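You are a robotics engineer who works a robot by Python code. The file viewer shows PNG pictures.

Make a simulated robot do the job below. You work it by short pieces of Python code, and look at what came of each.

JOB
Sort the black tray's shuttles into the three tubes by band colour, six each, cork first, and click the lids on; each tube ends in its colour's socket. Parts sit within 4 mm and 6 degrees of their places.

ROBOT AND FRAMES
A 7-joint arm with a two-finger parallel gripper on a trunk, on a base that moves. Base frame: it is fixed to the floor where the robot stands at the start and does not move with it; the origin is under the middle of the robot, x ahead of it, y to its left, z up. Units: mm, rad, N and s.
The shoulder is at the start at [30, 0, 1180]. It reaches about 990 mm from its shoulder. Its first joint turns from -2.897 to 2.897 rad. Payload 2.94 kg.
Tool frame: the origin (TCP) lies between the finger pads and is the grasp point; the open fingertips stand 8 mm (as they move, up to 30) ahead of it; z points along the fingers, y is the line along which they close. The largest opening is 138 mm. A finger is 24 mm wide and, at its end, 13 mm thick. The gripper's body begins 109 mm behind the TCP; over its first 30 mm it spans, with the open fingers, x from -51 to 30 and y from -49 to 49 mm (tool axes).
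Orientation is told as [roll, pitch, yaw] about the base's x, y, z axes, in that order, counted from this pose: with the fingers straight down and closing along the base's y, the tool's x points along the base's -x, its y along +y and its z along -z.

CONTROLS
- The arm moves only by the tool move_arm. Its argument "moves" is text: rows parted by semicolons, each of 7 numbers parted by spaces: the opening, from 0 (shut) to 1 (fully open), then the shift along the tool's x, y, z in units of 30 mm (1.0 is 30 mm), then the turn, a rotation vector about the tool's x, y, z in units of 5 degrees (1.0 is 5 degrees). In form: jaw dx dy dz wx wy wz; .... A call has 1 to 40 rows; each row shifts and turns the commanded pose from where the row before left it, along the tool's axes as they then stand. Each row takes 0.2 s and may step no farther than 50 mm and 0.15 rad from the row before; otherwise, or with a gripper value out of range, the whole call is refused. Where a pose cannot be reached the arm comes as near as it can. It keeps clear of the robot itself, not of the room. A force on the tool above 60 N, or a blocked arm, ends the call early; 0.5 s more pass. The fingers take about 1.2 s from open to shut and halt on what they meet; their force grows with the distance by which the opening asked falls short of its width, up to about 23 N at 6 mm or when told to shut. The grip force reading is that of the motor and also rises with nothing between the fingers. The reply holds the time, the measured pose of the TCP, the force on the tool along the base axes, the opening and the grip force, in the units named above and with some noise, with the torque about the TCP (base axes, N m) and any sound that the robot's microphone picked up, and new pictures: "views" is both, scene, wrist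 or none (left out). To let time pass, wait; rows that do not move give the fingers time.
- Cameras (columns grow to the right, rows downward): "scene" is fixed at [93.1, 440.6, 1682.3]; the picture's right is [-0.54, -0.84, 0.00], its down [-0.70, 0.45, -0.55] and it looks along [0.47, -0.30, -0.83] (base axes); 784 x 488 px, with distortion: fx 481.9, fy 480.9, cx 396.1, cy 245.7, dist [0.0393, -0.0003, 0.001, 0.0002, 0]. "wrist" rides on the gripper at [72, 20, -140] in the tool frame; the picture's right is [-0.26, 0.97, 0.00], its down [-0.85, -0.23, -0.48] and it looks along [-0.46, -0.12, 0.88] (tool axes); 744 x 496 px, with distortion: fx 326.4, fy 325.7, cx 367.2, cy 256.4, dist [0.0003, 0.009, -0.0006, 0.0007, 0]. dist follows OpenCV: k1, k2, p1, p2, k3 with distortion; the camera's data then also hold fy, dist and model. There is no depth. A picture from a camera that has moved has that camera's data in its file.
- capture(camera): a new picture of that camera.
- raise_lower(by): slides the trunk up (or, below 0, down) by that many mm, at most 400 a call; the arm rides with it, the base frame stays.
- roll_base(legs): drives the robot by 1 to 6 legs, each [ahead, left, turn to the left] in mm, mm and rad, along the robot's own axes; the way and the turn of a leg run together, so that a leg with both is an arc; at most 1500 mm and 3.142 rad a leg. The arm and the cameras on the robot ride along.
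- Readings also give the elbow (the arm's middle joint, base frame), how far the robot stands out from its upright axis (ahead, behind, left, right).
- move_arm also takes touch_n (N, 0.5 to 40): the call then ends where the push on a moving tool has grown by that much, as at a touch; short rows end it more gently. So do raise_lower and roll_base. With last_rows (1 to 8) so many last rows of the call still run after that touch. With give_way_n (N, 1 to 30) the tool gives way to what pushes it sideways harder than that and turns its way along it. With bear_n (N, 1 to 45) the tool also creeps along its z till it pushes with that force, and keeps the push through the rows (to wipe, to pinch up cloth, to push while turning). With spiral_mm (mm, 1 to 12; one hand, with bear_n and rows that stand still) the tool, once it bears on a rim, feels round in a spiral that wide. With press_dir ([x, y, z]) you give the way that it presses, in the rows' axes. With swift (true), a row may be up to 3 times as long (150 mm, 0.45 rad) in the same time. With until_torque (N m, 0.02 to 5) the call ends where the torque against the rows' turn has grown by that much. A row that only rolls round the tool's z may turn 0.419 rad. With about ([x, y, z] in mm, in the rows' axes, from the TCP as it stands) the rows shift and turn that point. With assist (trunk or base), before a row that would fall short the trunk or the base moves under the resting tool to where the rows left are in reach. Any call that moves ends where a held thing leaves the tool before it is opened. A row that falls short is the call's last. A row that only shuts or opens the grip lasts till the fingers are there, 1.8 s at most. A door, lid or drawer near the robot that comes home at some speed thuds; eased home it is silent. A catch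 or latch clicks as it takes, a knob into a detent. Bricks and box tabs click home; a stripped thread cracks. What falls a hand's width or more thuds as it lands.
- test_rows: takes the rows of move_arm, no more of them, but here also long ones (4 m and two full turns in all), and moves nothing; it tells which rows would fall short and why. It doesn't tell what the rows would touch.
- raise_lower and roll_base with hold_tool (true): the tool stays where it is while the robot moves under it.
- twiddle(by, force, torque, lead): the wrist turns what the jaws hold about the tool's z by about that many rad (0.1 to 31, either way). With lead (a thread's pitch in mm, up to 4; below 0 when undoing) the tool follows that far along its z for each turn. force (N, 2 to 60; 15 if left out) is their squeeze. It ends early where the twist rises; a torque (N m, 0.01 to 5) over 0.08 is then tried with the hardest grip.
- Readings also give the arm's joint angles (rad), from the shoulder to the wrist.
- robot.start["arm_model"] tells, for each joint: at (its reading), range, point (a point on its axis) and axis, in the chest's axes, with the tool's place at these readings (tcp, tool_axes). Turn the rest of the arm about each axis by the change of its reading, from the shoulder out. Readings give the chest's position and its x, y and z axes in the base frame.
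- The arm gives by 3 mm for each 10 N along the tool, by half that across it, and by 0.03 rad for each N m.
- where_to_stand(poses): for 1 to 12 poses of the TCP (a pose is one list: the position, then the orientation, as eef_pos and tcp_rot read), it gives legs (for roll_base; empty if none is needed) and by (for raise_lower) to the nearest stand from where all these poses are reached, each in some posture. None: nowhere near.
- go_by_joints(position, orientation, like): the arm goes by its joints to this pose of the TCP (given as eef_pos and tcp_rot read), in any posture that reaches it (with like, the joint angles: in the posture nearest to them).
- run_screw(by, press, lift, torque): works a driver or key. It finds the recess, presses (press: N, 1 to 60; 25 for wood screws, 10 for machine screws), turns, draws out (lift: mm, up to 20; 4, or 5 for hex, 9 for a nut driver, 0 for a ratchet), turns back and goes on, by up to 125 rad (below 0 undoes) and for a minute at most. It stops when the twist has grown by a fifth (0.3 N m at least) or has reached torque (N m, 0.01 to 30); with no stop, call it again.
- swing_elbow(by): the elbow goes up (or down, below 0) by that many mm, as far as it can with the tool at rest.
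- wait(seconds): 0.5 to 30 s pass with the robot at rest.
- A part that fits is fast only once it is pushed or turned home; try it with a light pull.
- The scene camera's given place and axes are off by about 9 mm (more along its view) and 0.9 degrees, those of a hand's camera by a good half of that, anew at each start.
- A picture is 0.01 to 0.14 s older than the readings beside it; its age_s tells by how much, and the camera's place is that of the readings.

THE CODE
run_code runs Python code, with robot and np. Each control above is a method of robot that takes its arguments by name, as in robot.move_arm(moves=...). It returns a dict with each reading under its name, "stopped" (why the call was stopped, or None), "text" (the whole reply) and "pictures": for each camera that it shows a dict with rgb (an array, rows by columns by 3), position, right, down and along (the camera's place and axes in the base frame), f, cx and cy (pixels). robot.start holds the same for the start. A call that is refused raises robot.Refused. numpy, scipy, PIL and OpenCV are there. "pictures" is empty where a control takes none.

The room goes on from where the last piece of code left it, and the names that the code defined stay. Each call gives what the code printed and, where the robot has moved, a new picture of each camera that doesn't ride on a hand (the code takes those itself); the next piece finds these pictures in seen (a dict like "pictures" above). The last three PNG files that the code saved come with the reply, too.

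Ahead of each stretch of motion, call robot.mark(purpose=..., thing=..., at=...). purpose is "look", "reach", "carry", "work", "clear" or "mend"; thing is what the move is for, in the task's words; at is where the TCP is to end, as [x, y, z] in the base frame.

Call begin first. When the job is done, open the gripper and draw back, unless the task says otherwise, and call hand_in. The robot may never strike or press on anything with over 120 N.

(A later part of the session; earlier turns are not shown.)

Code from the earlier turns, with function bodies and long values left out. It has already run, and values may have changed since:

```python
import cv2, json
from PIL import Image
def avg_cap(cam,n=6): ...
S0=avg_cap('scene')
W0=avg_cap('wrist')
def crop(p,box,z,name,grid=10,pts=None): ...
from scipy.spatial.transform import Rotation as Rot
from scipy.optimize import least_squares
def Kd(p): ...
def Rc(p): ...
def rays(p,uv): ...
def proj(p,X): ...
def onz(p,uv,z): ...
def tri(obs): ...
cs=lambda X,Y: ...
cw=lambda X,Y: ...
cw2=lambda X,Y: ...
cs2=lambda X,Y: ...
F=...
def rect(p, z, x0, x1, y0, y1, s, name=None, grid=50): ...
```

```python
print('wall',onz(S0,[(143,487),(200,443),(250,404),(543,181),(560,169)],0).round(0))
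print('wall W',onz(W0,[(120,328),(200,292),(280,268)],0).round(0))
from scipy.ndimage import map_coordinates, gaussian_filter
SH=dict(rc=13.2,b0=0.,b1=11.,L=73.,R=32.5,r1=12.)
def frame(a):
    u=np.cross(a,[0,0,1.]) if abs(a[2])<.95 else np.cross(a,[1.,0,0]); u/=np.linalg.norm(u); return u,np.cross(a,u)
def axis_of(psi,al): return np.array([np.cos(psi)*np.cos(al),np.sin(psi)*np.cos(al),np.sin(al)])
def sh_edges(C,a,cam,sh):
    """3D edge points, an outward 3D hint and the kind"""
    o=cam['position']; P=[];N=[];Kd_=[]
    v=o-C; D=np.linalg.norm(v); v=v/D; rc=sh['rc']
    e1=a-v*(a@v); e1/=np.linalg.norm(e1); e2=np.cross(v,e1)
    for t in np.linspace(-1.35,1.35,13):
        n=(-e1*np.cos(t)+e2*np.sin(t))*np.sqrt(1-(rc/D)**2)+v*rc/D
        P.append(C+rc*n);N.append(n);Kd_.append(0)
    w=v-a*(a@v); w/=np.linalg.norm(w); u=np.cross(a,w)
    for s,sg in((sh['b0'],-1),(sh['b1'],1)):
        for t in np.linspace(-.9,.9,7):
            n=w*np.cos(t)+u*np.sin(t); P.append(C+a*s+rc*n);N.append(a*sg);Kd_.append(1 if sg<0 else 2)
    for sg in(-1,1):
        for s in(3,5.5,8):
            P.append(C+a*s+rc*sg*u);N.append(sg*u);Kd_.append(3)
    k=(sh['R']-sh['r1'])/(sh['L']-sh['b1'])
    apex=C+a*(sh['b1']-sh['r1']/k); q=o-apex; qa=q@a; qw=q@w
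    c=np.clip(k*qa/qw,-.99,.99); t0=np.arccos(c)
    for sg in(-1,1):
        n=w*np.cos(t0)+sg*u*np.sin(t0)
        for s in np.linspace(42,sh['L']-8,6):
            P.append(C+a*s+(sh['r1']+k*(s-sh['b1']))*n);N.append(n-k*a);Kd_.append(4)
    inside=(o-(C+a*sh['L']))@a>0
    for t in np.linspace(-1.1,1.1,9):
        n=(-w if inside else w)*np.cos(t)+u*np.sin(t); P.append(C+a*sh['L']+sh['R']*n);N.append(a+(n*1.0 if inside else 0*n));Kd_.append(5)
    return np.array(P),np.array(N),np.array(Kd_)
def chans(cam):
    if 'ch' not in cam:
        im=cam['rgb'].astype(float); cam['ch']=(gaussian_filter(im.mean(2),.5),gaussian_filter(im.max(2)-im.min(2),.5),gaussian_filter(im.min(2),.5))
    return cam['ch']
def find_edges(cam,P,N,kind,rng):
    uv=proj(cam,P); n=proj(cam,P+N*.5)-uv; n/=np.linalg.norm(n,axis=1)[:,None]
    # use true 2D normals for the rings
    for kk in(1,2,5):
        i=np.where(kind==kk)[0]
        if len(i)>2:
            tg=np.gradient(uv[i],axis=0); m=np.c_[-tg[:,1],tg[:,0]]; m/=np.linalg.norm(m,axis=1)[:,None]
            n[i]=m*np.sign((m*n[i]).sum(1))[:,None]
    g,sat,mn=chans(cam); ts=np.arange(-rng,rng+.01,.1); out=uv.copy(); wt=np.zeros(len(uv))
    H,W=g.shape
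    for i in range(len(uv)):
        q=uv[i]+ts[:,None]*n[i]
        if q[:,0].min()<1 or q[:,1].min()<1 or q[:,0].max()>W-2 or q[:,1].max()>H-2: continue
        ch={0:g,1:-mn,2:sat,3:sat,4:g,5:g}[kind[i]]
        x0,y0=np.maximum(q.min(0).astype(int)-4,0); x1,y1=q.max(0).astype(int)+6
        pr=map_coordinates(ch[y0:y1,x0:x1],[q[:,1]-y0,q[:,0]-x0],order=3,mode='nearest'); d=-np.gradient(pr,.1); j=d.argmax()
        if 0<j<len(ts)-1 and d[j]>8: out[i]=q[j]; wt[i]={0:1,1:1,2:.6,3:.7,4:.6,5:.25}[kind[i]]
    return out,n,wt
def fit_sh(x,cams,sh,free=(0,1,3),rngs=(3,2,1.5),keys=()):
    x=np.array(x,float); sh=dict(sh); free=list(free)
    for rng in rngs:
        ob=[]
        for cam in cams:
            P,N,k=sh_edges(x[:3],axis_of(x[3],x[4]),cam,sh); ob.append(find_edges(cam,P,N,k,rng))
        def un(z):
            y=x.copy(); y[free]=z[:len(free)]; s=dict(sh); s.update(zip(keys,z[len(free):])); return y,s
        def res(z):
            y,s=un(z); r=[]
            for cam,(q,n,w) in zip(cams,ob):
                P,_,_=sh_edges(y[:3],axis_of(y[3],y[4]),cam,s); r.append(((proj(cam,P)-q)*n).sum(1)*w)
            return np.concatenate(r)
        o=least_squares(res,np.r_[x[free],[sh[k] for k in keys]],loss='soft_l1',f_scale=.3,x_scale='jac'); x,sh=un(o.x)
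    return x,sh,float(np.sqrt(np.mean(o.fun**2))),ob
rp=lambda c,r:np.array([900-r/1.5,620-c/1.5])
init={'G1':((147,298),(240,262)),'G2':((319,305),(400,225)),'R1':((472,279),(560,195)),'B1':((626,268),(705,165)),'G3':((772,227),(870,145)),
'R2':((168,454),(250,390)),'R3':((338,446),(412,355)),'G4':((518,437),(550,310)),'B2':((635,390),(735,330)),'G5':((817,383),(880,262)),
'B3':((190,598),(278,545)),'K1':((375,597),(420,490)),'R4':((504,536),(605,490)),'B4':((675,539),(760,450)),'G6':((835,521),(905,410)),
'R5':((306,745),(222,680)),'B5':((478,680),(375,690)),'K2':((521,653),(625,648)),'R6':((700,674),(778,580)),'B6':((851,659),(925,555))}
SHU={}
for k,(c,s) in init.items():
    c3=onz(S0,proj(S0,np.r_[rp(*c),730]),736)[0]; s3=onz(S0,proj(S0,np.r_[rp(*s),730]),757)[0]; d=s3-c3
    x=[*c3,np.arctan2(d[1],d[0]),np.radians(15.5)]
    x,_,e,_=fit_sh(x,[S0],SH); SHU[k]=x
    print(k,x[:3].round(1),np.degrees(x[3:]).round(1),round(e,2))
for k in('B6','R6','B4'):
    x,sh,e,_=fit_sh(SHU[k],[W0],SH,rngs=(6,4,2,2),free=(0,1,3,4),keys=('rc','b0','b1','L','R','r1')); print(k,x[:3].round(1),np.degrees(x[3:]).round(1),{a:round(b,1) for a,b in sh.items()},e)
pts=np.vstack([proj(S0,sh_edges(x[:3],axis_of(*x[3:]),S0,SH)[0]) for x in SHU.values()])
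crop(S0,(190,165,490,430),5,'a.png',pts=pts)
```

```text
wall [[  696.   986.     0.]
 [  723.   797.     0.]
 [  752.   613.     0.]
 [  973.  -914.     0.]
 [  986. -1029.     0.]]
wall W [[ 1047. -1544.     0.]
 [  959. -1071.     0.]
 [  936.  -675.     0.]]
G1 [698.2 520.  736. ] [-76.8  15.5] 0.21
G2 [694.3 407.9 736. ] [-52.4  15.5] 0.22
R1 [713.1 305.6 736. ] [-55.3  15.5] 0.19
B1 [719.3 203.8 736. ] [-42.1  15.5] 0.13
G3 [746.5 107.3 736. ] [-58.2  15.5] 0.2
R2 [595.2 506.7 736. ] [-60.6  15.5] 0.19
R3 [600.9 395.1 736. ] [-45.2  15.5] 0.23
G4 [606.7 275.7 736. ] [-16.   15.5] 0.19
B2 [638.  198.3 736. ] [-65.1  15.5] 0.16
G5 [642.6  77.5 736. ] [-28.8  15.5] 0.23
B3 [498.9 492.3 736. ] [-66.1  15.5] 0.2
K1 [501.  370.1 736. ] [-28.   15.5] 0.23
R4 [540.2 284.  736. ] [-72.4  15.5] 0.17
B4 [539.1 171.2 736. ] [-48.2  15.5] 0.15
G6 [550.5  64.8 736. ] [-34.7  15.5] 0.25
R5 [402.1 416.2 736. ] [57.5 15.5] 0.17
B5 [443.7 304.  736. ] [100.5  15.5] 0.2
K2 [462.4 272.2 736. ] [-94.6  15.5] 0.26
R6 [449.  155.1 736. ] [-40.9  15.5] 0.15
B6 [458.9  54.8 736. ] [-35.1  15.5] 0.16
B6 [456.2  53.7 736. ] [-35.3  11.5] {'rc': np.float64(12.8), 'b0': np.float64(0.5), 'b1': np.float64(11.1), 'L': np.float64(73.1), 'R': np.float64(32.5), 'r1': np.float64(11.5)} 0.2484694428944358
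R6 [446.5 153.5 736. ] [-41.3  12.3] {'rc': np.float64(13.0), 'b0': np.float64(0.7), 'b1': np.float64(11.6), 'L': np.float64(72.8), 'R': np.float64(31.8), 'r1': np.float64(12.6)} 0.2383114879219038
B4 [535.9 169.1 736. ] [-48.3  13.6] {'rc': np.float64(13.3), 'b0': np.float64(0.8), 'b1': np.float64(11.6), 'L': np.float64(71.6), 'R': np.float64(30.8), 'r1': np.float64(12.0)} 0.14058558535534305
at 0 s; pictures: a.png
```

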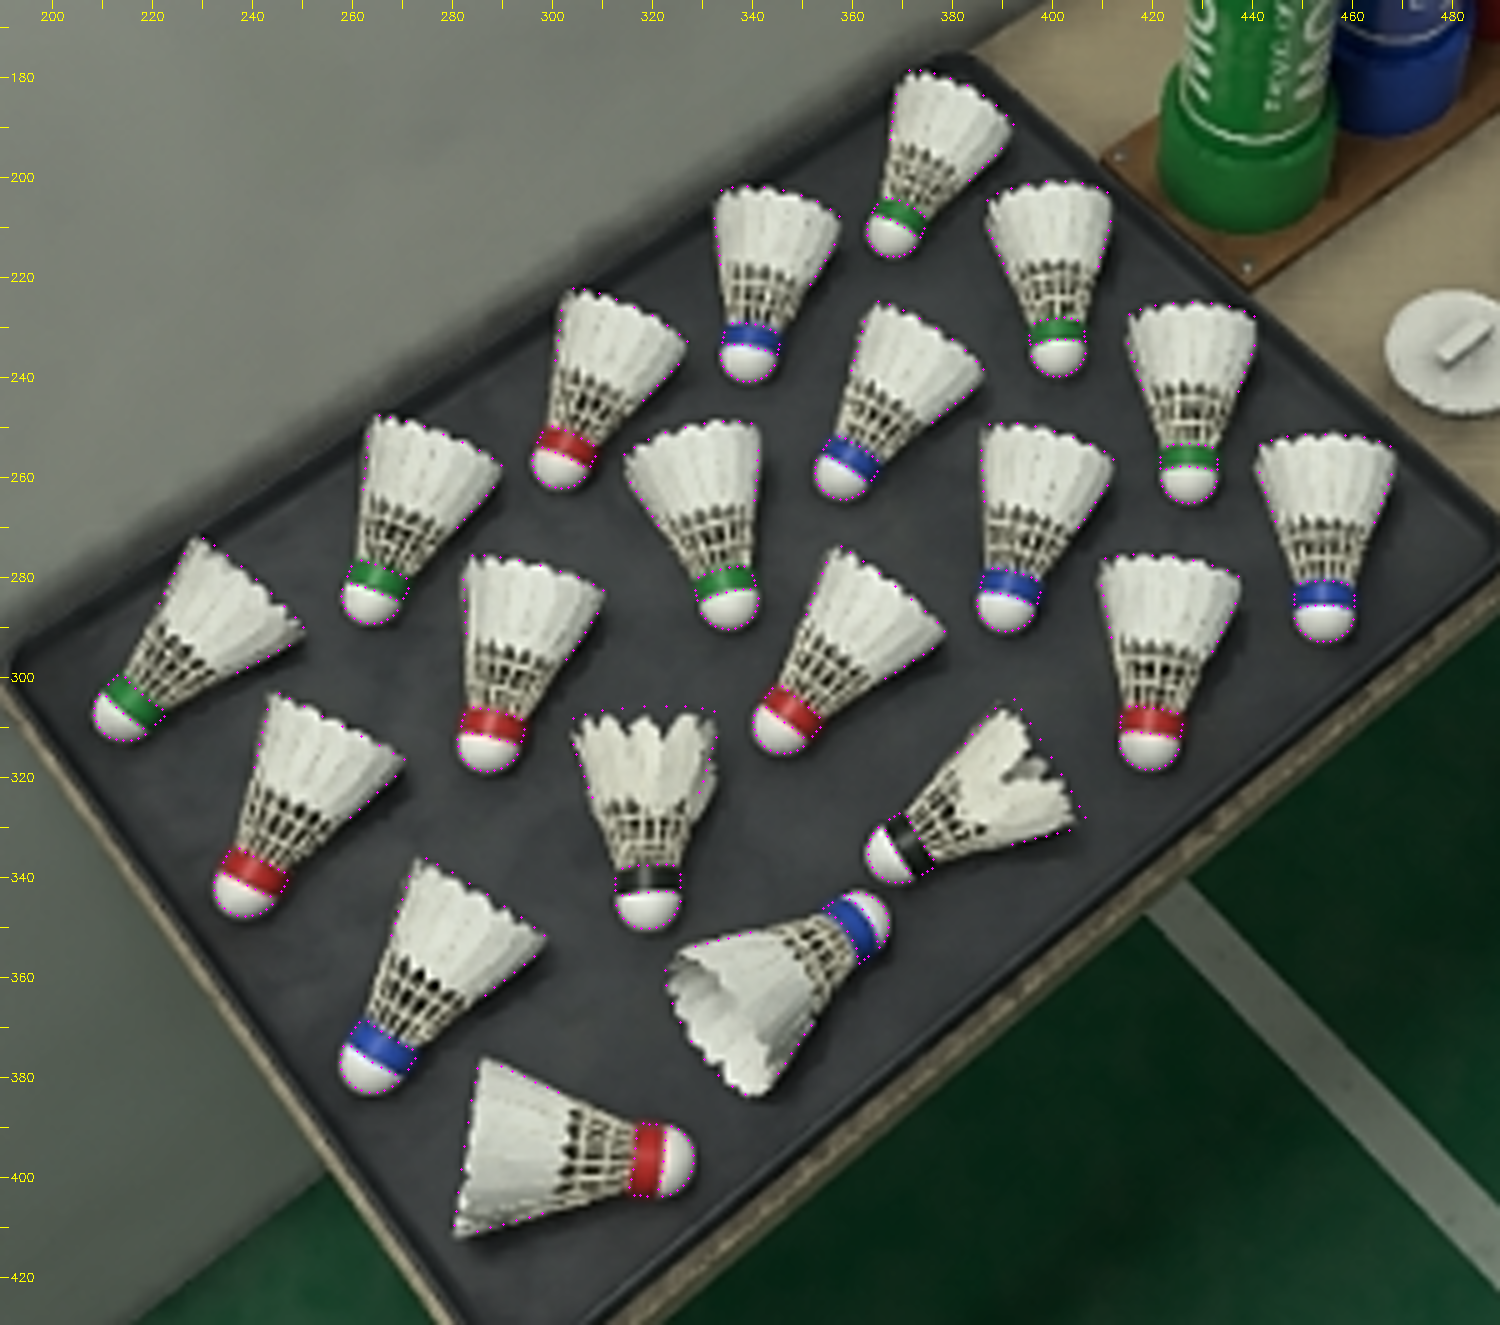

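```python
R0=np.diag([-1.,1,-1])
def Rtool(r,p,y): return Rot.from_euler('xyz',[r,p,y]).as_matrix()@R0
def rpy(R): return Rot.from_matrix(R@R0).as_euler('xyz')
AM=robot.start['arm_model']; q0=np.array(AM['at']); PT=np.array(AM['point']); AX=np.array(AM['axis']); AX/=np.linalg.norm(AX,axis=1)[:,None]; RG=np.array(AM['range'])
T0=np.array(AM['tcp']); TA=np.array(AM['tool_axes']).T
def fk(q):
    R=np.eye(3);t=np.zeros(3);pts=[];axs=[]
    for i in range(7):
        pts.append(R@PT[i]+t); axs.append(R@AX[i])
        Ri=Rot.from_rotvec(AX[i]*(q[i]-q0[i])).as_matrix(); t=t+R@(PT[i]-Ri@PT[i]); R=R@Ri
    return R@T0+t,R@TA,np.array(pts),np.array(axs)
def ik(p,R,chest,q=None,hd=0.):
    H=Rot.from_euler('z',hd).as_matrix(); p=H.T@(p-chest); R=H.T@R
    q=q0.copy() if q is None else q.copy()
    for it in range(150):
        t,Rq,P,A=fk(q); e=np.r_[(p-t)/300,Rot.from_matrix(R@Rq.T).as_rotvec()]
        J=np.r_[np.cross(A,t-P).T/300,A.T]; Ji=J.T@np.linalg.inv(J@J.T+1e-4*np.eye(6))
        nul=np.zeros(7); nul[2]=-.3*q[2]; nul[4]=-.3*q[4]
        dq=Ji@e+(np.eye(7)-Ji@J)@nul*(it<100); dq*=min(1,.25/np.abs(dq).max()); q=np.clip(q+dq,RG[:,0],RG[:,1])
        if np.abs(dq).max()<2e-4: break
    return q,np.linalg.norm(e[:3])*300
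TUBE={'G':np.array([691.,-64,962]),'B':np.array([706.,-160,962]),'R':np.array([721.5,-256,962])}
for chest in ([70,190,1130],[90,170,1130]):
    chest=np.array(chest,float); print(chest)
    for k,x in SHU.items():
        if k[0]=='K':continue
        q,e=ik(x[:3],Rtool(0,0,x[3]),chest); print(k,q.round(2),round(e,1))
    for k,t in TUBE.items():
        az=np.arctan2(t[1]-chest[1],t[0]-chest[0]-30)
        q,e=ik(t+[0,0,18],Rtool(0,np.radians(-72),az),chest); print('tube',k,round(np.degrees(az)),q.round(2),round(e,1))
Rt=Rtool(*robot.start['tcp_rot']); tp=np.array(robot.start['eef_pos'])
tips=np.array([[sx*12,sy*69,z] for sx in(-1,1) for sy in(-1,1) for z in (8,-10,-30)])
crop(W0,(100,170,640,400),3,'a.png',pts=proj(W0,tips@Rt.T+tp))
```

```text
[  70.  190. 1130.]
G1 [-0.5   1.42 -0.    0.66  0.    1.06  1.84] 0.0
G2 [-0.35  1.23 -0.    1.08  0.    0.83  1.27] 0.0
R1 [-0.19  1.21 -0.    1.13  0.    0.8   1.15] 0.0
B1 [-0.02  1.19 -0.    1.16  0.    0.79  0.76] 0.0
G3 [ 0.13  1.29 -0.    0.95  0.    0.9   0.89] 0.0
R2 [-0.57  1.12 -0.    1.33  0.    0.69  1.63] 0.0
R3 [-0.39  1.03 -0.    1.55  0.    0.56  1.18] 0.0
G4 [-0.17  0.98  0.    1.67 -0.    0.49  0.45] 0.0
B2 [-0.02  1.02 -0.    1.57  0.    0.55  1.15] 0.0
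G5 [ 0.2   1.05 -0.    1.49  0.    0.59  0.3 ] 0.0
B3 [-0.65  0.96 -0.    1.72  0.    0.46  1.8 ] 0.0
R4 [-0.21  0.9  -0.    1.91  0.    0.33  1.47] 0.0
B4 [ 0.04  0.89 -0.    1.95  0.    0.31  0.8 ] 0.0
G6 [ 0.27  0.92 -0.    1.85  0.    0.38  0.33] 0.0
R5 [-0.64  0.83  0.    2.16 -0.    0.16 -0.36] 0.0
B5 [-0.32  0.82  0.    2.2  -0.    0.12 -1.43] 0.0
R6 [ 0.1   0.81 -0.    2.24  0.    0.09  0.61] 0.0
B6 [ 0.36  0.83 -0.    2.14  0.    0.17  0.25] 0.0
tube G -23 [ 0.41  0.68  0.    2.18  0.   -0.97 -0.  ] 0.0
tube B -30 [ 0.52  0.75  0.    1.98  0.   -0.84 -0.  ] 0.0
tube R -36 [ 0.62  0.85  0.    1.74  0.   -0.7  -0.  ] 0.0
[  90.  170. 1130.]
G1 [-0.54  1.39 -0.    0.74  0.    1.02  1.88] 0.0
G2 [-0.39  1.2  -0.    1.15  0.    0.79  1.31] 0.0
R1 [-0.23  1.17 -0.    1.22  0.    0.75  1.19] 0.0
B1 [-0.06  1.15 -0.    1.27  0.    0.73  0.79] 0.0
G3 [ 0.1   1.22 -0.    1.1   0.    0.82  0.92] 0.0
R2 [-0.62  1.11 -0.    1.36  0.    0.67  1.67] 0.0
R3 [-0.44  1.01 -0.    1.6   0.    0.53  1.23] 0.0
G4 [-0.21  0.96  0.    1.73 -0.    0.45  0.49] 0.0
B2 [-0.06  0.99 -0.    1.65  0.    0.5   1.19] 0.0
G5 [ 0.17  1.01 -0.    1.6   0.    0.53  0.33] 0.0
B3 [-0.71  0.96 -0.    1.73  0.    0.45  1.86] 0.0
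R4 [-0.27  0.88 -0.    1.96  0.    0.3   1.53] 0.0
B4 [-0.    0.86 -0.    2.02  0.    0.26  0.84] 0.0
G6 [ 0.24  0.89 -0.    1.93  0.    0.32  0.37] 0.0
R5 [-0.72  0.83  0.    2.16 -0.    0.15 -0.29] 0.0
B5 [-0.39  0.81  0.    2.24 -0.    0.09 -1.36] 0.0
R6 [ 0.05  0.8  -0.    2.3   0.    0.04  0.67] 0.0
B6 [ 0.33  0.81 -0.    2.22  0.    0.11  0.28] 0.0
tube G -22 [ 0.39  0.65  0.    2.26  0.   -1.02 -0.  ] 0.0
tube B -29 [ 0.51  0.71  0.    2.08  0.   -0.9  -0.  ] 0.0
tube R -35 [ 0.62  0.8   0.    1.85  0.   -0.76 -0.  ] 0.0
at 0 s; pictures: a.png
```

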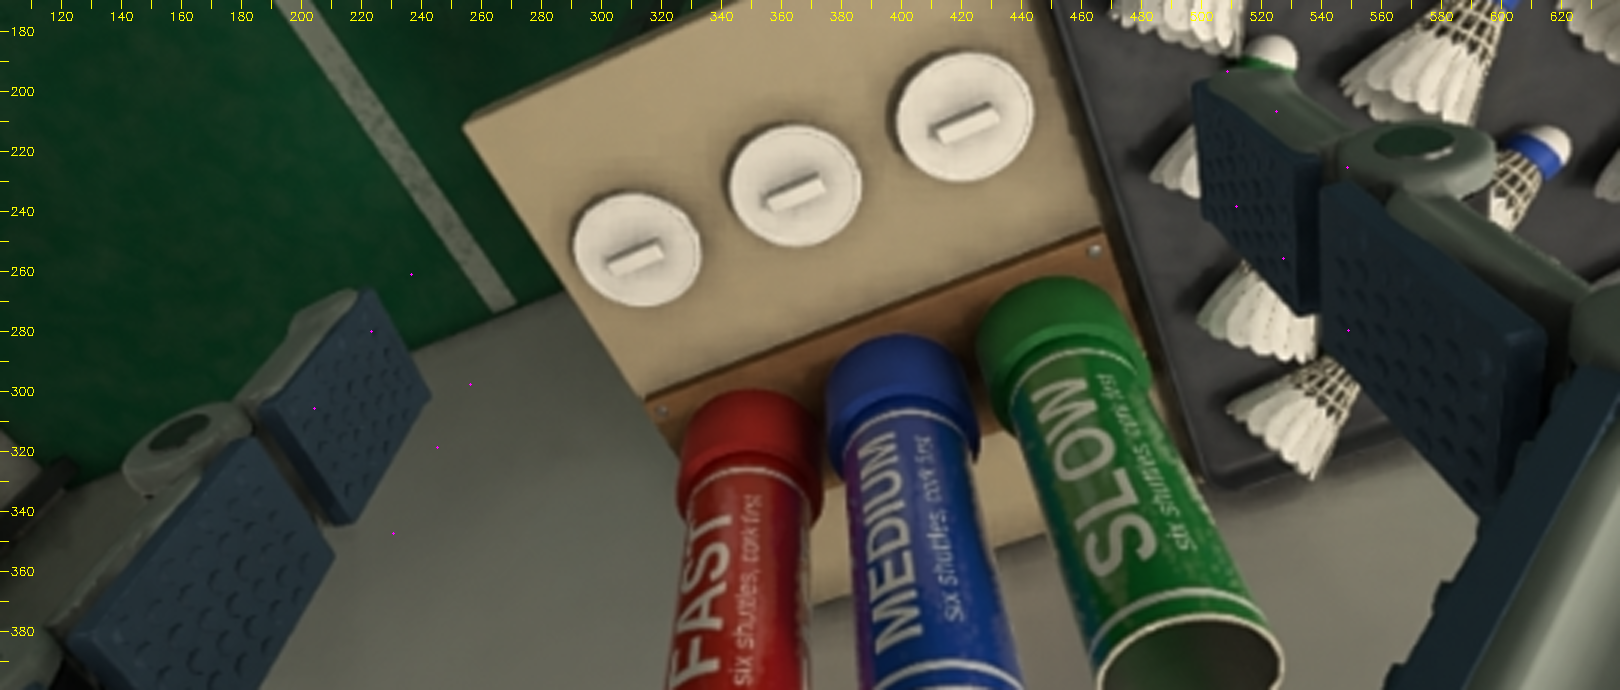

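```python
crop(S0,(280,280,784,488),3,'a.png')
print('legs',onz(S0,[(334,480),(500,327)],0).round(0), onz(W0,[(552,42),(327,147)],0).round(0))
for z in (0,100,200,300):
    print(z,onz(S0,[(479,467),(505,443),(562,402),(595,385),(563,437),(660,360)],z).round(0).tolist())
rect(S0,100,-300,700,-500,700,.8,'b.png',grid=100)
```

```text
legs [[ 391.  483.    0.]
 [ 514. -289.    0.]] [[ 399.  456.    0.]
 [ 512. -318.    0.]]
0 [[177.0, 75.0, 0.0], [188.0, -41.0, 0.0], [187.0, -291.0, 0.0], [170.0, -428.0, 0.0], [102.0, -214.0, 0.0], [113.0, -689.0, 0.0]]
100 [[172.0, 97.0, 100.0], [182.0, -12.0, 100.0], [181.0, -247.0, 100.0], [165.0, -377.0, 100.0], [101.0, -175.0, 100.0], [112.0, -622.0, 100.0]]
200 [[167.0, 118.0, 200.0], [177.0, 16.0, 200.0], [176.0, -204.0, 200.0], [160.0, -325.0, 200.0], [101.0, -136.0, 200.0], [111.0, -555.0, 200.0]]
300 [[162.0, 140.0, 300.0], [171.0, 45.0, 300.0], [170.0, -160.0, 300.0], [156.0, -273.0, 300.0], [100.0, -97.0, 300.0], [110.0, -488.0, 300.0]]
at 0 s; pictures: a.png, b.png
```

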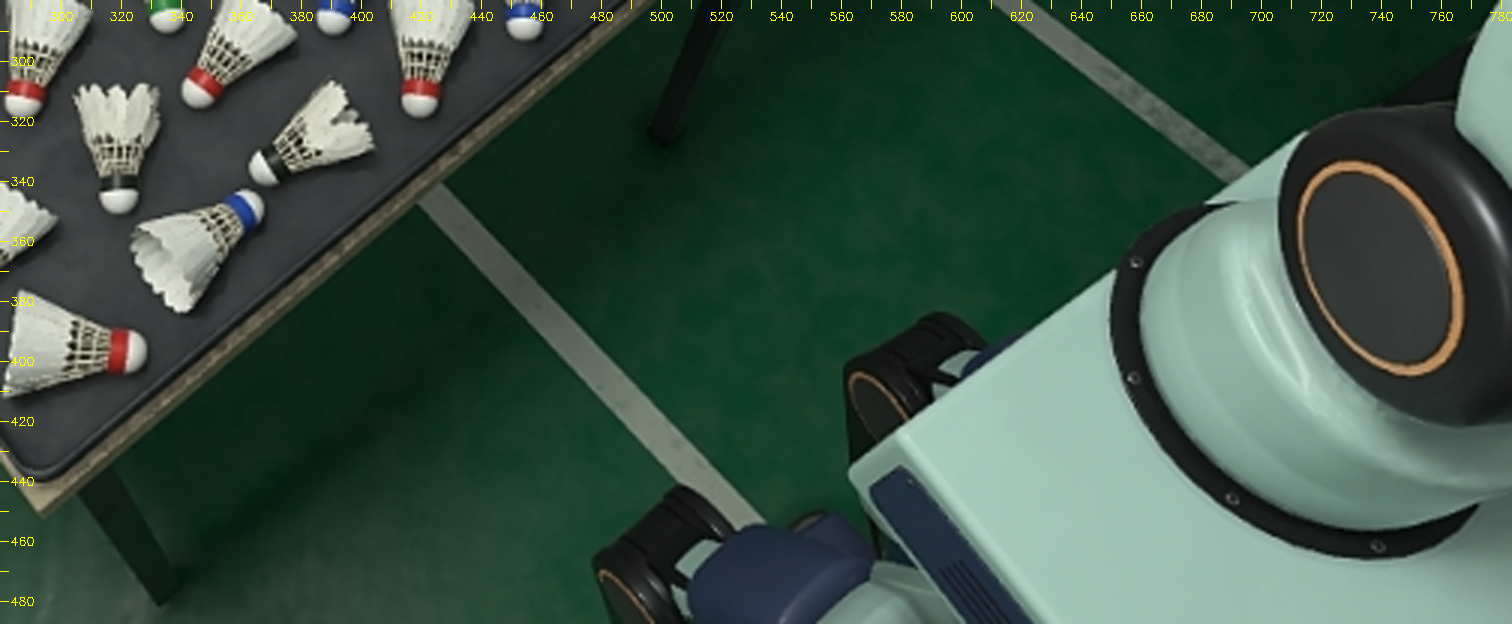

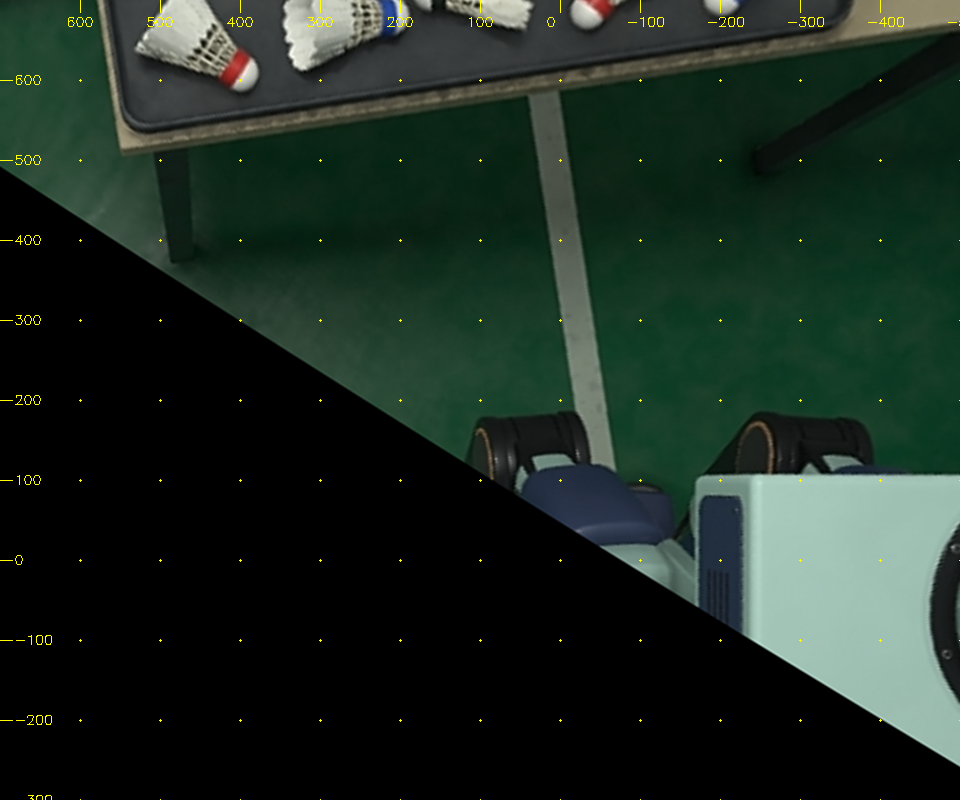

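```python
VIEWS=[]
def grab(r,n=4,name=None):
    w=avg_cap('wrist',n); VIEWS.append(w)
    if name: Image.fromarray(w['rgb']).save(name)
    return w
VIEWS.append(W0)
robot.mark(purpose='reach',thing='shuttles in the black tray',at=[500,35,955])
r=robot.roll_base(legs=[[82,175,0]]); print(r['text'])
print({a:b for a,b in r['pictures']['scene'].items() if a!='rgb'})
W1=grab(r,name='a.png')
r=robot.raise_lower(by=-120); print(r['text'])
W2=grab(r,name='b.png')
```

```text
time: 2.4
eef_pos: [501.6, 37.6, 1074.2]
tcp_rot: [0.001, 0.0, 0.002]
wrist_force: [-0.3, 0.7, 0.3]
ft_torque: [-0.02, 0.02, 0.01]
gripper_width: 137.9
finger_force: 0.0
joint angles: [0.456, 0.215, 0.122, 1.984, -0.031, 0.944, -0.318]
elbow: [211.0, 130.6, 1523.7]
trunk travel left (down, up): [-400.0, 54.0]
robot x, y, heading: [82.1, 174.4, -0.003]
stands out: [470.0, 283.0, 283.0, 283.0]
chest position: [82.2, 175.5, 1179.1]
chest axes: [[1.0, 0.0016, -0.0001], [-0.0016, 1.0, -0.0002], [0.0001, 0.0002, 1.0]]
{'position': array([  93.1,  440.6, 1682.3]), 'right': array([-0.536 , -0.8442,  0.    ]), 'down': array([-0.7042,  0.4471, -0.5516]), 'along': array([ 0.4657, -0.2957, -0.8341]), 'f': 481.9, 'cx': 396.1, 'cy': 245.7, 'fy': 480.9, 'dist': array([ 0.0393, -0.0003,  0.001 ,  0.0002,  0.    ]), 'model': 'radial', 'age_s': 0.044}
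time: 4.4
eef_pos: [501.5, 35.6, 955.7]
tcp_rot: [0.001, -0.002, 0.002]
wrist_force: [0.2, -0.5, 0.0]
ft_torque: [0.01, -0.01, 0.01]
gripper_width: 137.9
finger_force: 0.0
joint angles: [0.454, 0.215, 0.119, 1.983, -0.031, 0.946, -0.319]
elbow: [212.0, 135.9, 1404.8]
trunk travel left (down, up): [-280.0, 174.0]
robot x, y, heading: [82.2, 174.7, -0.003]
stands out: [470.0, 283.0, 283.0, 283.0]
chest position: [82.1, 174.4, 1060.5]
chest axes: [[1.0, 0.0016, -0.0001], [-0.0016, 1.0, 0.0], [0.0001, 0.0, 1.0]]
at 4 s; pictures: scene, a.png, b.png
```

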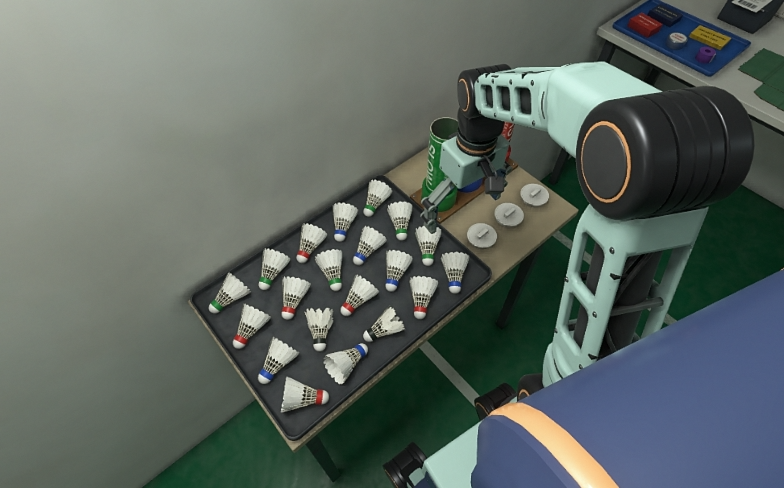

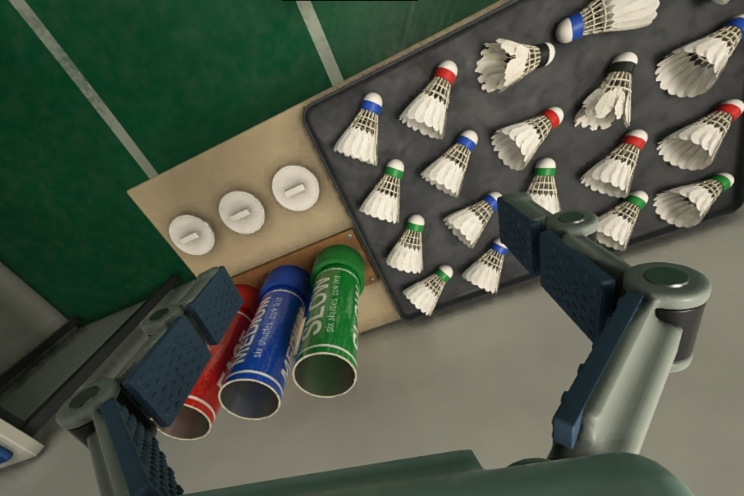

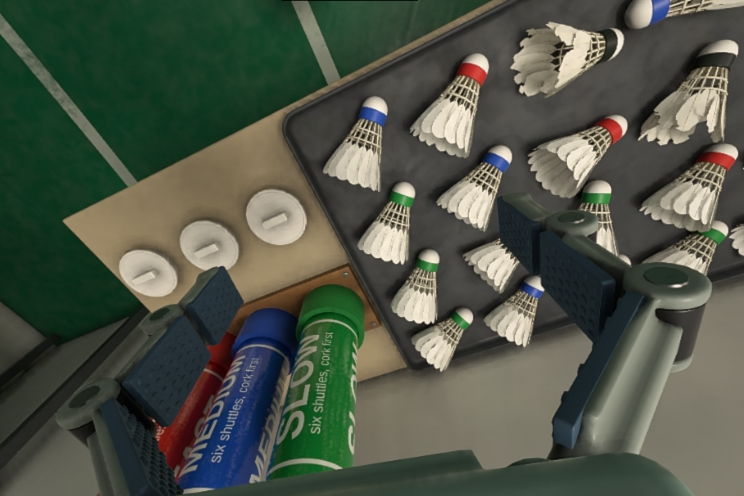

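```python
import time
from scipy.interpolate import BSpline
D=np.radians
ST={'pose':np.r_[r['eef_pos'],r['tcp_rot']],'jaw':138.}
def curve(ctrl,n=400,k=2):
    c=np.array(ctrl,float); k=min(k,len(c)-1)
    t=np.r_[[0]*k,np.linspace(0,1,len(c)-k+1),[1]*k]
    return BSpline(t,c,k)(np.linspace(0,1,n))
def timed(path,v=46.,w=.138,acc=.34,end=.2):
    Rs=Rot.from_euler('xyz',path[:,3:6]); dth=(Rs[:-1].inv()*Rs[1:]).magnitude(); dp=np.linalg.norm(np.diff(path[:,:3],axis=0),axis=1)
    s=np.r_[0,np.cumsum(np.maximum(np.maximum(dp/v,dth/w),1e-6))]; S=s[-1]
    for n in range(1,200):
        i=np.arange(n); st=np.minimum(1,np.minimum(acc*(i+1),end+acc*(n-1-i)))
        if st.sum()>=S: break
    si=np.cumsum(st)*S/st.sum()
    return np.c_[tuple(np.interp(si,s,path[:,j]) for j in range(path.shape[1]))]
def to_rows(start,P):
    p=start[:3]; R=Rtool(*start[3:6]); out=[]
    for q in P:
        R2=Rtool(*q[3:6]); d=R.T@(q[:3]-p)/30; w=Rot.from_matrix(R.T@R2).as_rotvec()/D(5)
        out.append('%.4f %.4f %.4f %.4f %.4f %.4f %.4f'%(np.clip(q[6]/138,0,1),*d,*w)); p=q[:3];R=R2
    return '; '.join(out)
def plan(ctrl,jaw=None,**kw):
    c=[np.r_[ST['pose'],ST['jaw']]]
    for q in ctrl: c.append(np.r_[q,(ST['jaw'] if jaw is None else jaw)] if len(q)==6 else np.array(q,float))
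    return timed(curve(c),**kw)
def brief(r):
    print('t',r['time'],'pos',r['eef_pos'],'rot',np.degrees(r['tcp_rot']).round(1),'F',r['wrist_force'],'w',r['gripper_width'],'ff',r['finger_force'],'q',r['joint angles'],'stop',r['stopped'])
    known=('time','eef_pos','tcp_rot','wrist_force','ft_torque','gripper_width','finger_force','joint angles','elbow','trunk travel','robot x','stands out','chest ')
    for l in r['text'].split('\n'):
        if not l.startswith(known): print('   >>',l)
def run(P,**kw):
    global r
    P=np.atleast_2d(P); r=robot.move_arm(moves=to_rows(ST['pose'],P),**kw); brief(r)
    m=np.r_[r['eef_pos'],r['tcp_rot']]; e=m-P[-1,:6]
    print('   err',e[:3].round(1),np.degrees(e[3:]).round(2),'rows',len(P))
    ST['pose']=m if r['stopped'] else P[-1,:6].copy(); ST['jaw']=P[-1,6]
    return r
x=SHU['B6']
hov=np.r_[457,55,820,0,0,x[3]]
P=plan([np.r_[465,52,900,0,0,x[3]*.9,55],np.r_[hov,48]])
print(robot.test_rows(moves=to_rows(ST['pose'],P))['text'])
robot.mark(purpose='reach',thing='blue shuttle',at=hov[:3].tolist())
run(P)
W3=grab(r,name='a.png')
```

```text
every row is in reach
t 6.3 pos [456.8, 54.6, 818.9] rot [ -0.2  -0.1 -35.1] F [0.0, 0.3, 0.3] w 48.4 ff 0.0 q [0.351, 0.38, 0.012, 2.257, -0.012, 0.504, 0.286] stop None
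   >> joints allow a turn about the tool's z of: [3.665, -4.363]
   err [-0.2 -0.4 -1.1] [-0.17 -0.06  0.03] rows 8
at 6 s; pictures: scene, a.png
```

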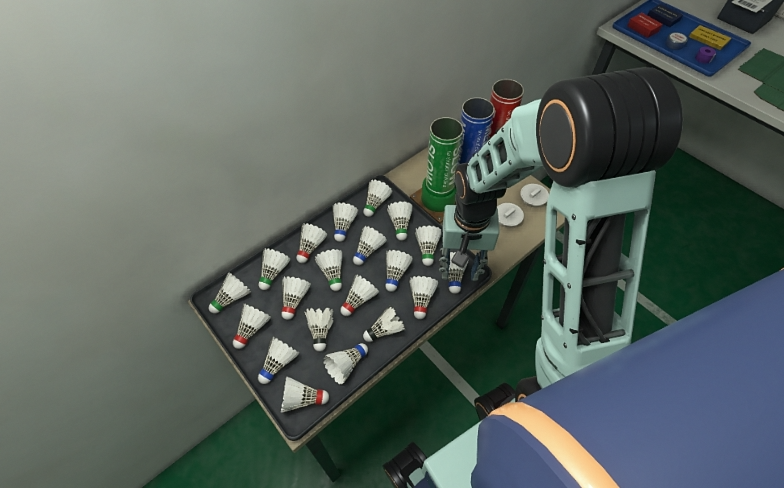

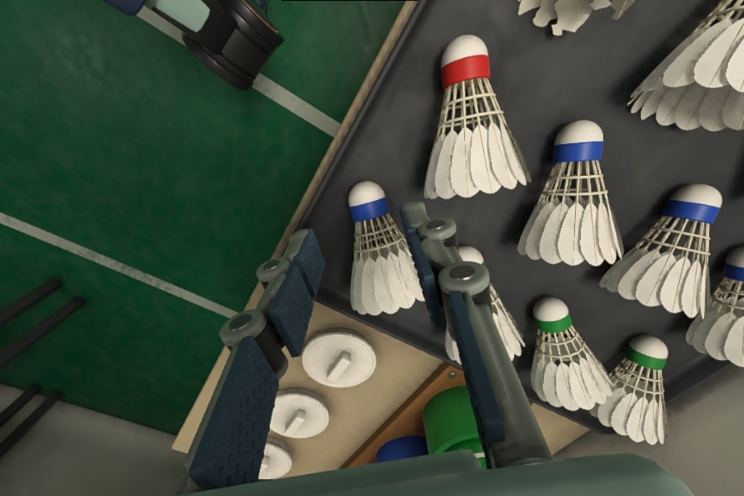

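```python
MR=np.array([[-0.26,0.97,0.00],[-0.85,-0.23,-0.48],[-0.46,-0.12,0.88]]).T
_w=robot.start['pictures']['wrist']; MR=Rtool(*robot.start['tcp_rot']).T@Rc(_w); MP=np.array([72.,20,-140])
print(MR.T.round(4), (Rtool(*robot.start['tcp_rot']).T@(_w['position']-np.array(robot.start['eef_pos']))).round(1))
def corr(cam,d):
    c=dict(cam); R=Rc(cam); c['position']=cam['position']+R@d[:3]; R2=R@Rot.from_rotvec(d[3:6]).as_matrix()
    c['right'],c['down'],c['along']=R2.T; return c
CAL={'w':np.zeros(6),'s':np.zeros(6)}
def band_ok(cam,x,col):
    a=axis_of(*x[3:]); v=cam['position']-x[:3]; w=v-a*(a@v); w/=np.linalg.norm(w)
    u=proj(cam,x[:3]+a*5.5+w*13)[0]; H,W=cam['rgb'].shape[:2]
    if not(8<u[0]<W-8 and 8<u[1]<H-8) or (x[:3]-cam['position'])@cam['along']<0: return False
    c=cam['rgb'][int(round(u[1])),int(round(u[0]))].astype(int); i='RGB'.index(col)
    return c[i]-np.delete(c,i).max()>22 and c[i]>75
for v in VIEWS+[S0]: chans(v)
SH.update(rc=13.1,b0=.5,b1=11.3)
OBS=[]
def collect(vi,cam,names,rngs):
    out=[]
    for k in names:
        x=SHU[k]
        if k[0]=='K' or not band_ok(cam,x,k[0]): continue
        y,_,e,ob=fit_sh(x,[cam],SH,rngs=rngs); q,n,w=ob[0]
        kind=sh_edges(y[:3],axis_of(*y[3:]),cam,SH)[2]
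        nc=(w[kind==0]>0).sum()
        if e<.5 and nc>=11 and (w>0).sum()>42: out.append((vi,k,q,n,w))
        print(vi,k,(y[:2]-x[:2]).round(1),round(np.degrees(y[3]-x[3]),1),round(e,2),nc,(w>0).sum(),end=' | ')
    print(); return out
OBS+=collect(-1,S0,SHU,(2,1.5))
for i,v in enumerate(VIEWS): OBS+=collect(i,v,SHU,(9,6,4,2,2) if i==3 else (5,3,2,2))
print(len(OBS))
crop(W3,(270,180,480,360),6,'a.png')
crop(W0,(150,240,270,360),8,'b.png')
crop(W1,(480,180,600,300),8,'c.png')
```

```text
[[-0.263   0.9648  0.0018]
 [-0.8484 -0.2303 -0.4767]
 [-0.4595 -0.1269  0.8791]] [  74.    18.2 -139.3]
-1 G1 [-0.1  0.3] -0.1 0.19 13 54 | -1 G2 [-0.3  0.2] 0.1 0.21 13 54 | -1 R1 [-0.2  0.2] -0.0 0.18 13 54 | -1 B1 [-0.3  0.2] 0.2 0.16 13 54 | -1 G3 [-0.2  0.3] -0.0 0.19 13 53 | -1 R2 [-0.2  0.3] -0.1 0.17 13 54 | -1 R3 [-0.3  0.2] 0.1 0.24 13 54 | -1 G4 [-0.3  0.1] 0.0 0.19 13 54 | -1 B2 [-0.2  0.3] 0.0 0.15 13 54 | -1 G5 [-0.3  0.2] -0.1 0.24 13 54 | -1 B3 [-0.2  0.3] -0.1 0.16 13 52 | -1 R4 [-0.1  0.3] 0.0 0.16 13 54 | -1 B4 [-0.2  0.2] 0.0 0.15 13 54 | -1 G6 [-0.3  0.1] 0.1 0.25 13 54 | -1 R5 [-0.2 -0.2] 0.0 0.15 13 54 | -1 B5 [ 0.1 -0.3] 0.0 0.16 13 53 | -1 R6 [-0.2  0.2] 0.0 0.15 13 54 | -1 B6 [-0.2  0.2] 0.0 0.17 13 54 | 
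0 R1 [-5.1 -3.5] -1.1 0.28 9 33 | 0 G4 [-3.7 -3.6] -3.8 0.44 12 46 | 0 B2 [-3.8 -2.5] -2.2 0.33 12 35 | 0 R4 [-3.4 -2.9] 0.3 0.4 12 49 | 0 B4 [-2.9 -2.3] -0.9 0.36 13 47 | 0 B5 [-2.6 -3.8] 0.6 0.27 12 31 | 0 R6 [-1.9 -2. ] -2.3 0.39 12 50 | 0 B6 [-2.2 -1.5] -1.7 0.26 13 51 | 
1 G1 [-5.3 -3.2] 0.4 0.25 11 46 | 1 G2 [-4.4 -2.3] -2.2 0.35 12 42 | 1 B1 [-2.3  0.3] -2.5 0.29 3 43 | 1 G3 [-2.9 -0.2] -1.1 0.3 13 53 | 1 R2 [-4.2 -3.2] -0.1 0.38 6 40 | 1 R3 [-3.9 -2.2] -0.9 0.47 13 51 | 1 G4 [-3.2 -1.6] -2.0 0.38 13 40 | 1 B2 [-3.5 -0.8] 0.3 0.25 8 46 | 1 G5 [-2.7 -0.6] -1.2 0.26 13 54 | 1 R4 [-3.2 -1.4] 1.4 0.28 13 52 | 1 B4 [-2.5 -1. ] -0.6 0.34 13 54 | 1 G6 [-2.2 -1. ] -0.1 0.24 13 54 | 1 B5 [-2.4 -2.5] -1.2 0.2 13 41 | 1 R6 [-2.  -1.3] -0.9 0.33 13 53 | 1 B6 [-2.1 -1.1] -0.7 0.23 13 54 | 
2 G2 [-5.5 -3.2] -0.9 0.33 10 31 | 2 B1 [-5.4 -1.2] -0.9 0.33 7 45 | 2 G3 [-5.  -0.3] -0.8 0.27 13 51 | 2 R3 [-4.3 -2.5] -1.5 0.47 13 49 | 2 G4 [-4.3 -1.9] -1.7 0.25 13 36 | 2 G5 [-3.9 -0.3] -1.5 0.32 13 51 | 2 R4 [-3.7 -1. ] 1.4 0.36 13 48 | 2 B4 [-3.  -0.5] -0.8 0.34 13 50 | 2 G6 [-3.  -0.3] -0.1 0.26 13 53 | 2 R6 [-2.5 -0.6] -0.8 0.46 13 51 | 2 B6 [-2.7 -0.4] -0.6 0.27 13 54 | 
3 G3 [-3.9 -0.2] -3.9 0.38 13 37 | 3 B2 [-4.1 -0. ] 0.2 0.5 13 46 | 3 G5 [-3.5 -0.5] -1.1 0.43 13 45 | 3 B4 [-3.3 -0.3] -0.8 0.56 13 51 | 3 R6 [-3.4 -0.7] -0.4 0.52 13 44 | 3 B6 [-3.5 -1.1] -0.1 0.29 13 43 | 
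42
at 6 s; pictures: a.png, b.png, c.png
```

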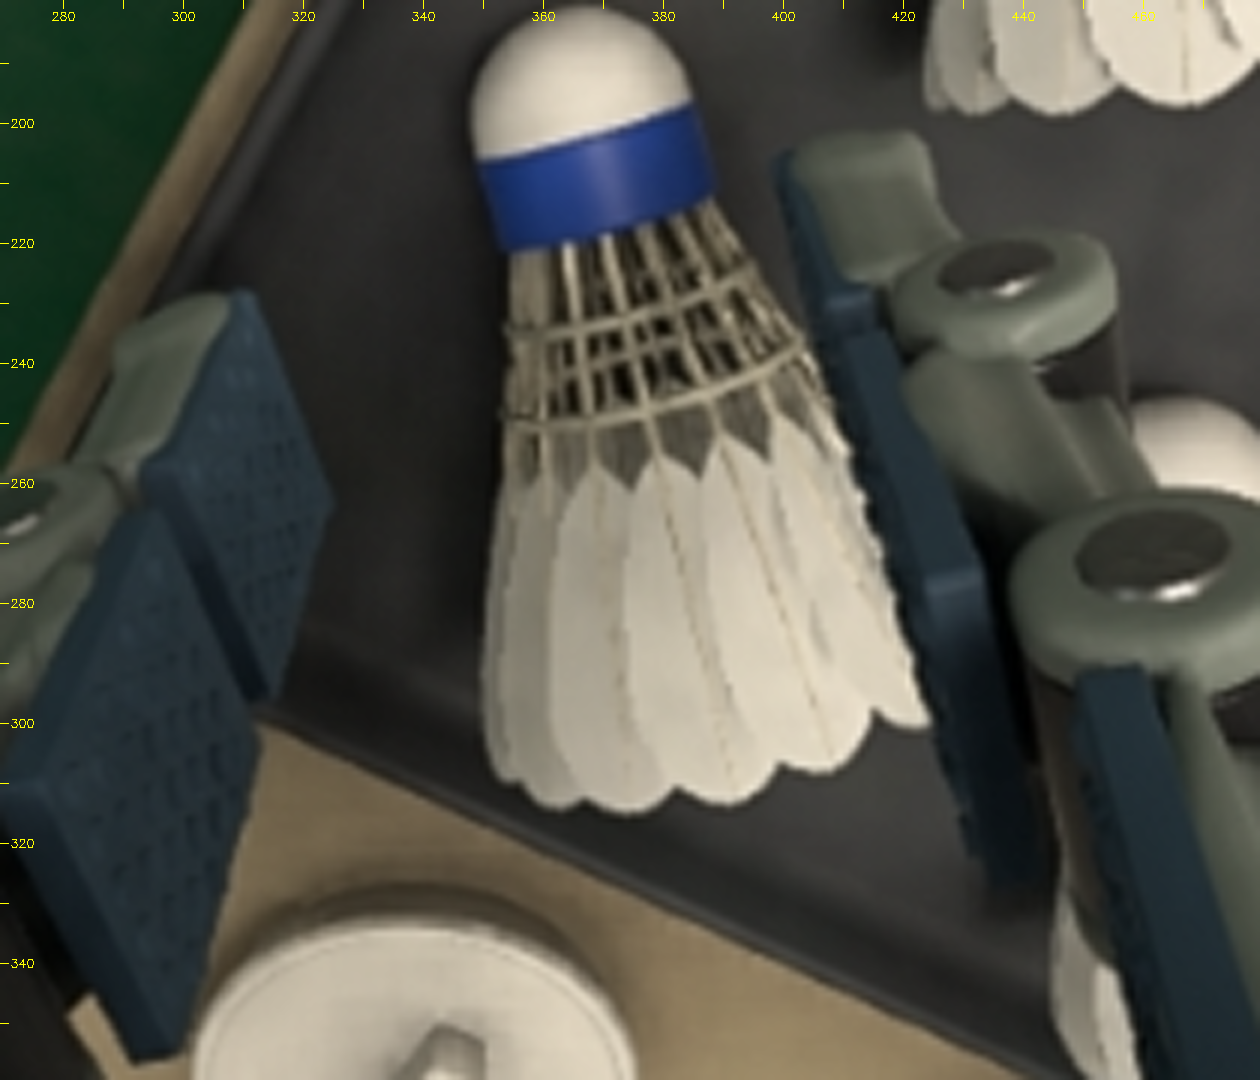

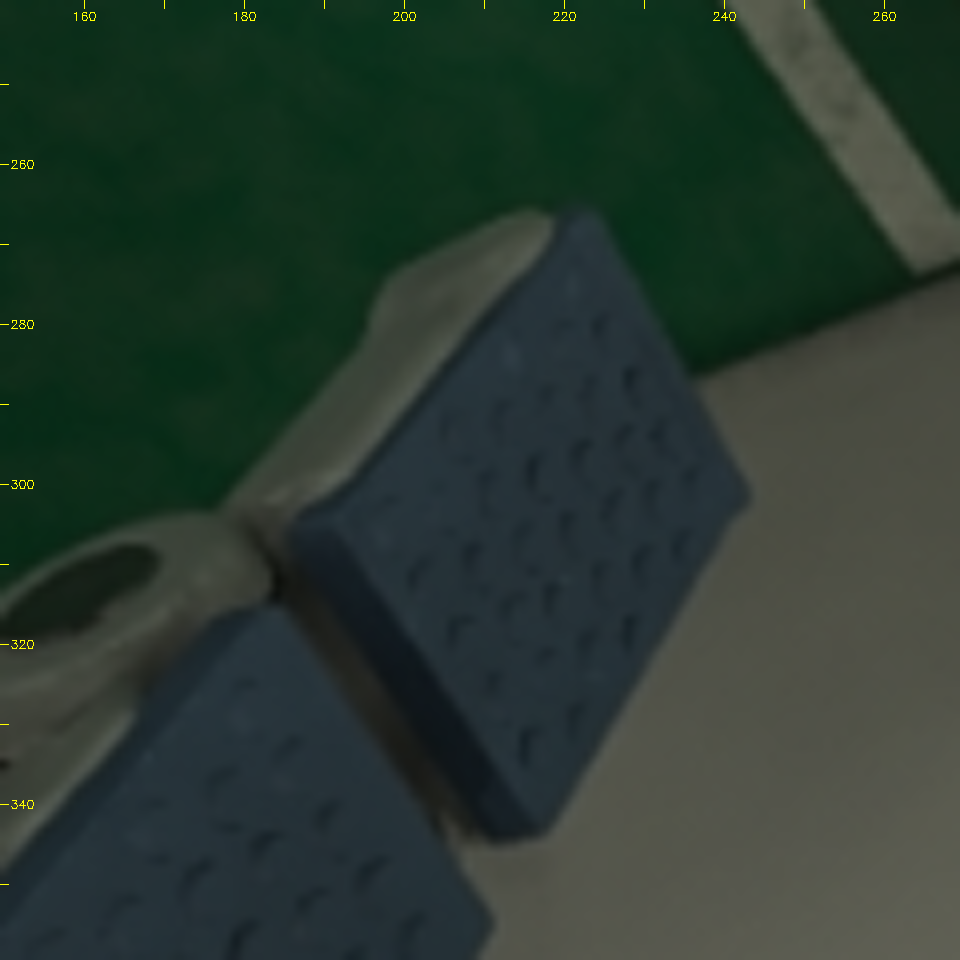

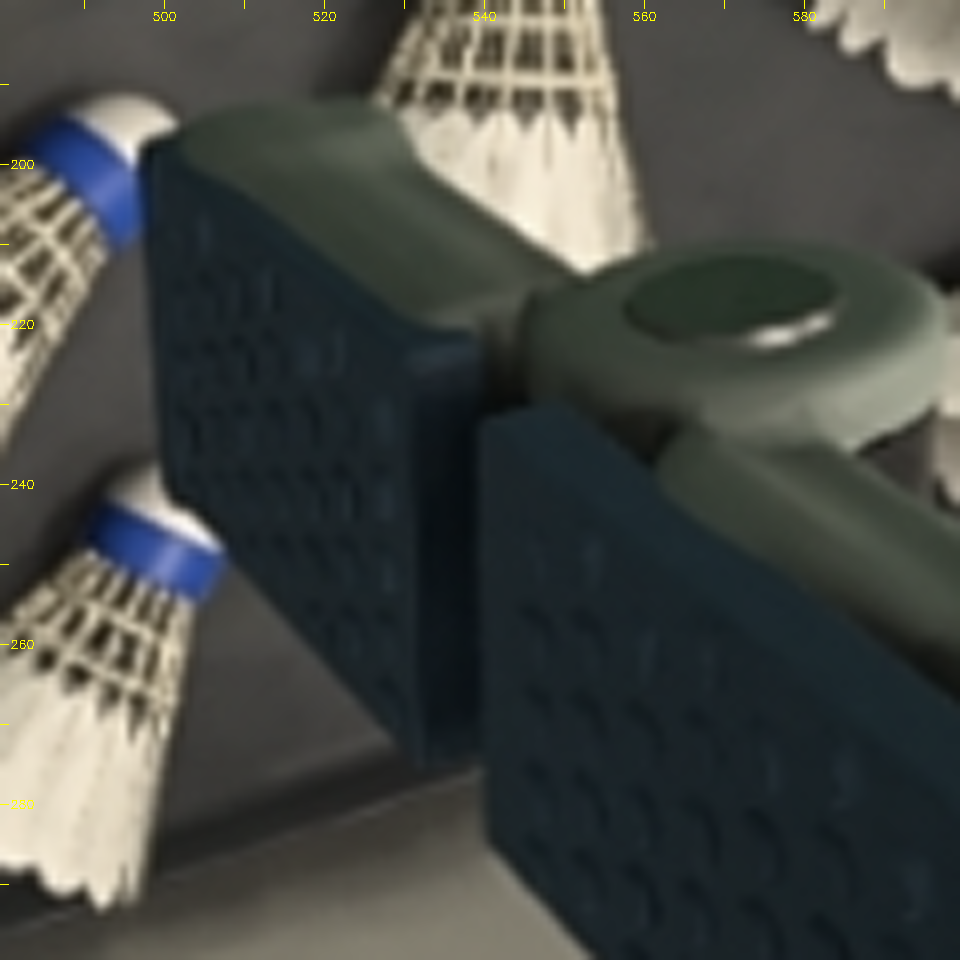

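```python
Rr=Rtool(*r['tcp_rot']); print('mount from W3',(Rr.T@(W3['position']-np.array(r['eef_pos']))).round(1),(Rr.T@Rc(W3)).T.round(4))
print('W2',(Rtool(.001,-.002,.002).T@(W2['position']-np.array([501.5, 35.6, 955.7]))).round(1),'W1',(Rtool(.001,0,.002).T@(W1['position']-np.array([501.6, 37.6, 1074.2]))).round(1))
for i in range(3):
    c=robot.capture(camera='wrist'); print(c['text'],c['pictures']['wrist']['position'],c['pictures']['wrist']['along'])
```

```text
mount from W3 [  72.9   18.  -139.4] [[-0.2612  0.9653 -0.0023]
 [-0.8493 -0.2309 -0.4748]
 [-0.4588 -0.1221  0.8801]]
W2 [  73.1   20.3 -138.5] W1 [  73.4   17.8 -140. ]
taken [407.7 111.7 958.2] [ 0.3042 -0.3665 -0.8793]
taken [407.7 111.7 958.2] [ 0.3042 -0.3665 -0.8793]
taken [407.7 111.7 958.2] [ 0.3042 -0.3665 -0.8793]
at 6 s; pictures: none, as the robot has not moved
```

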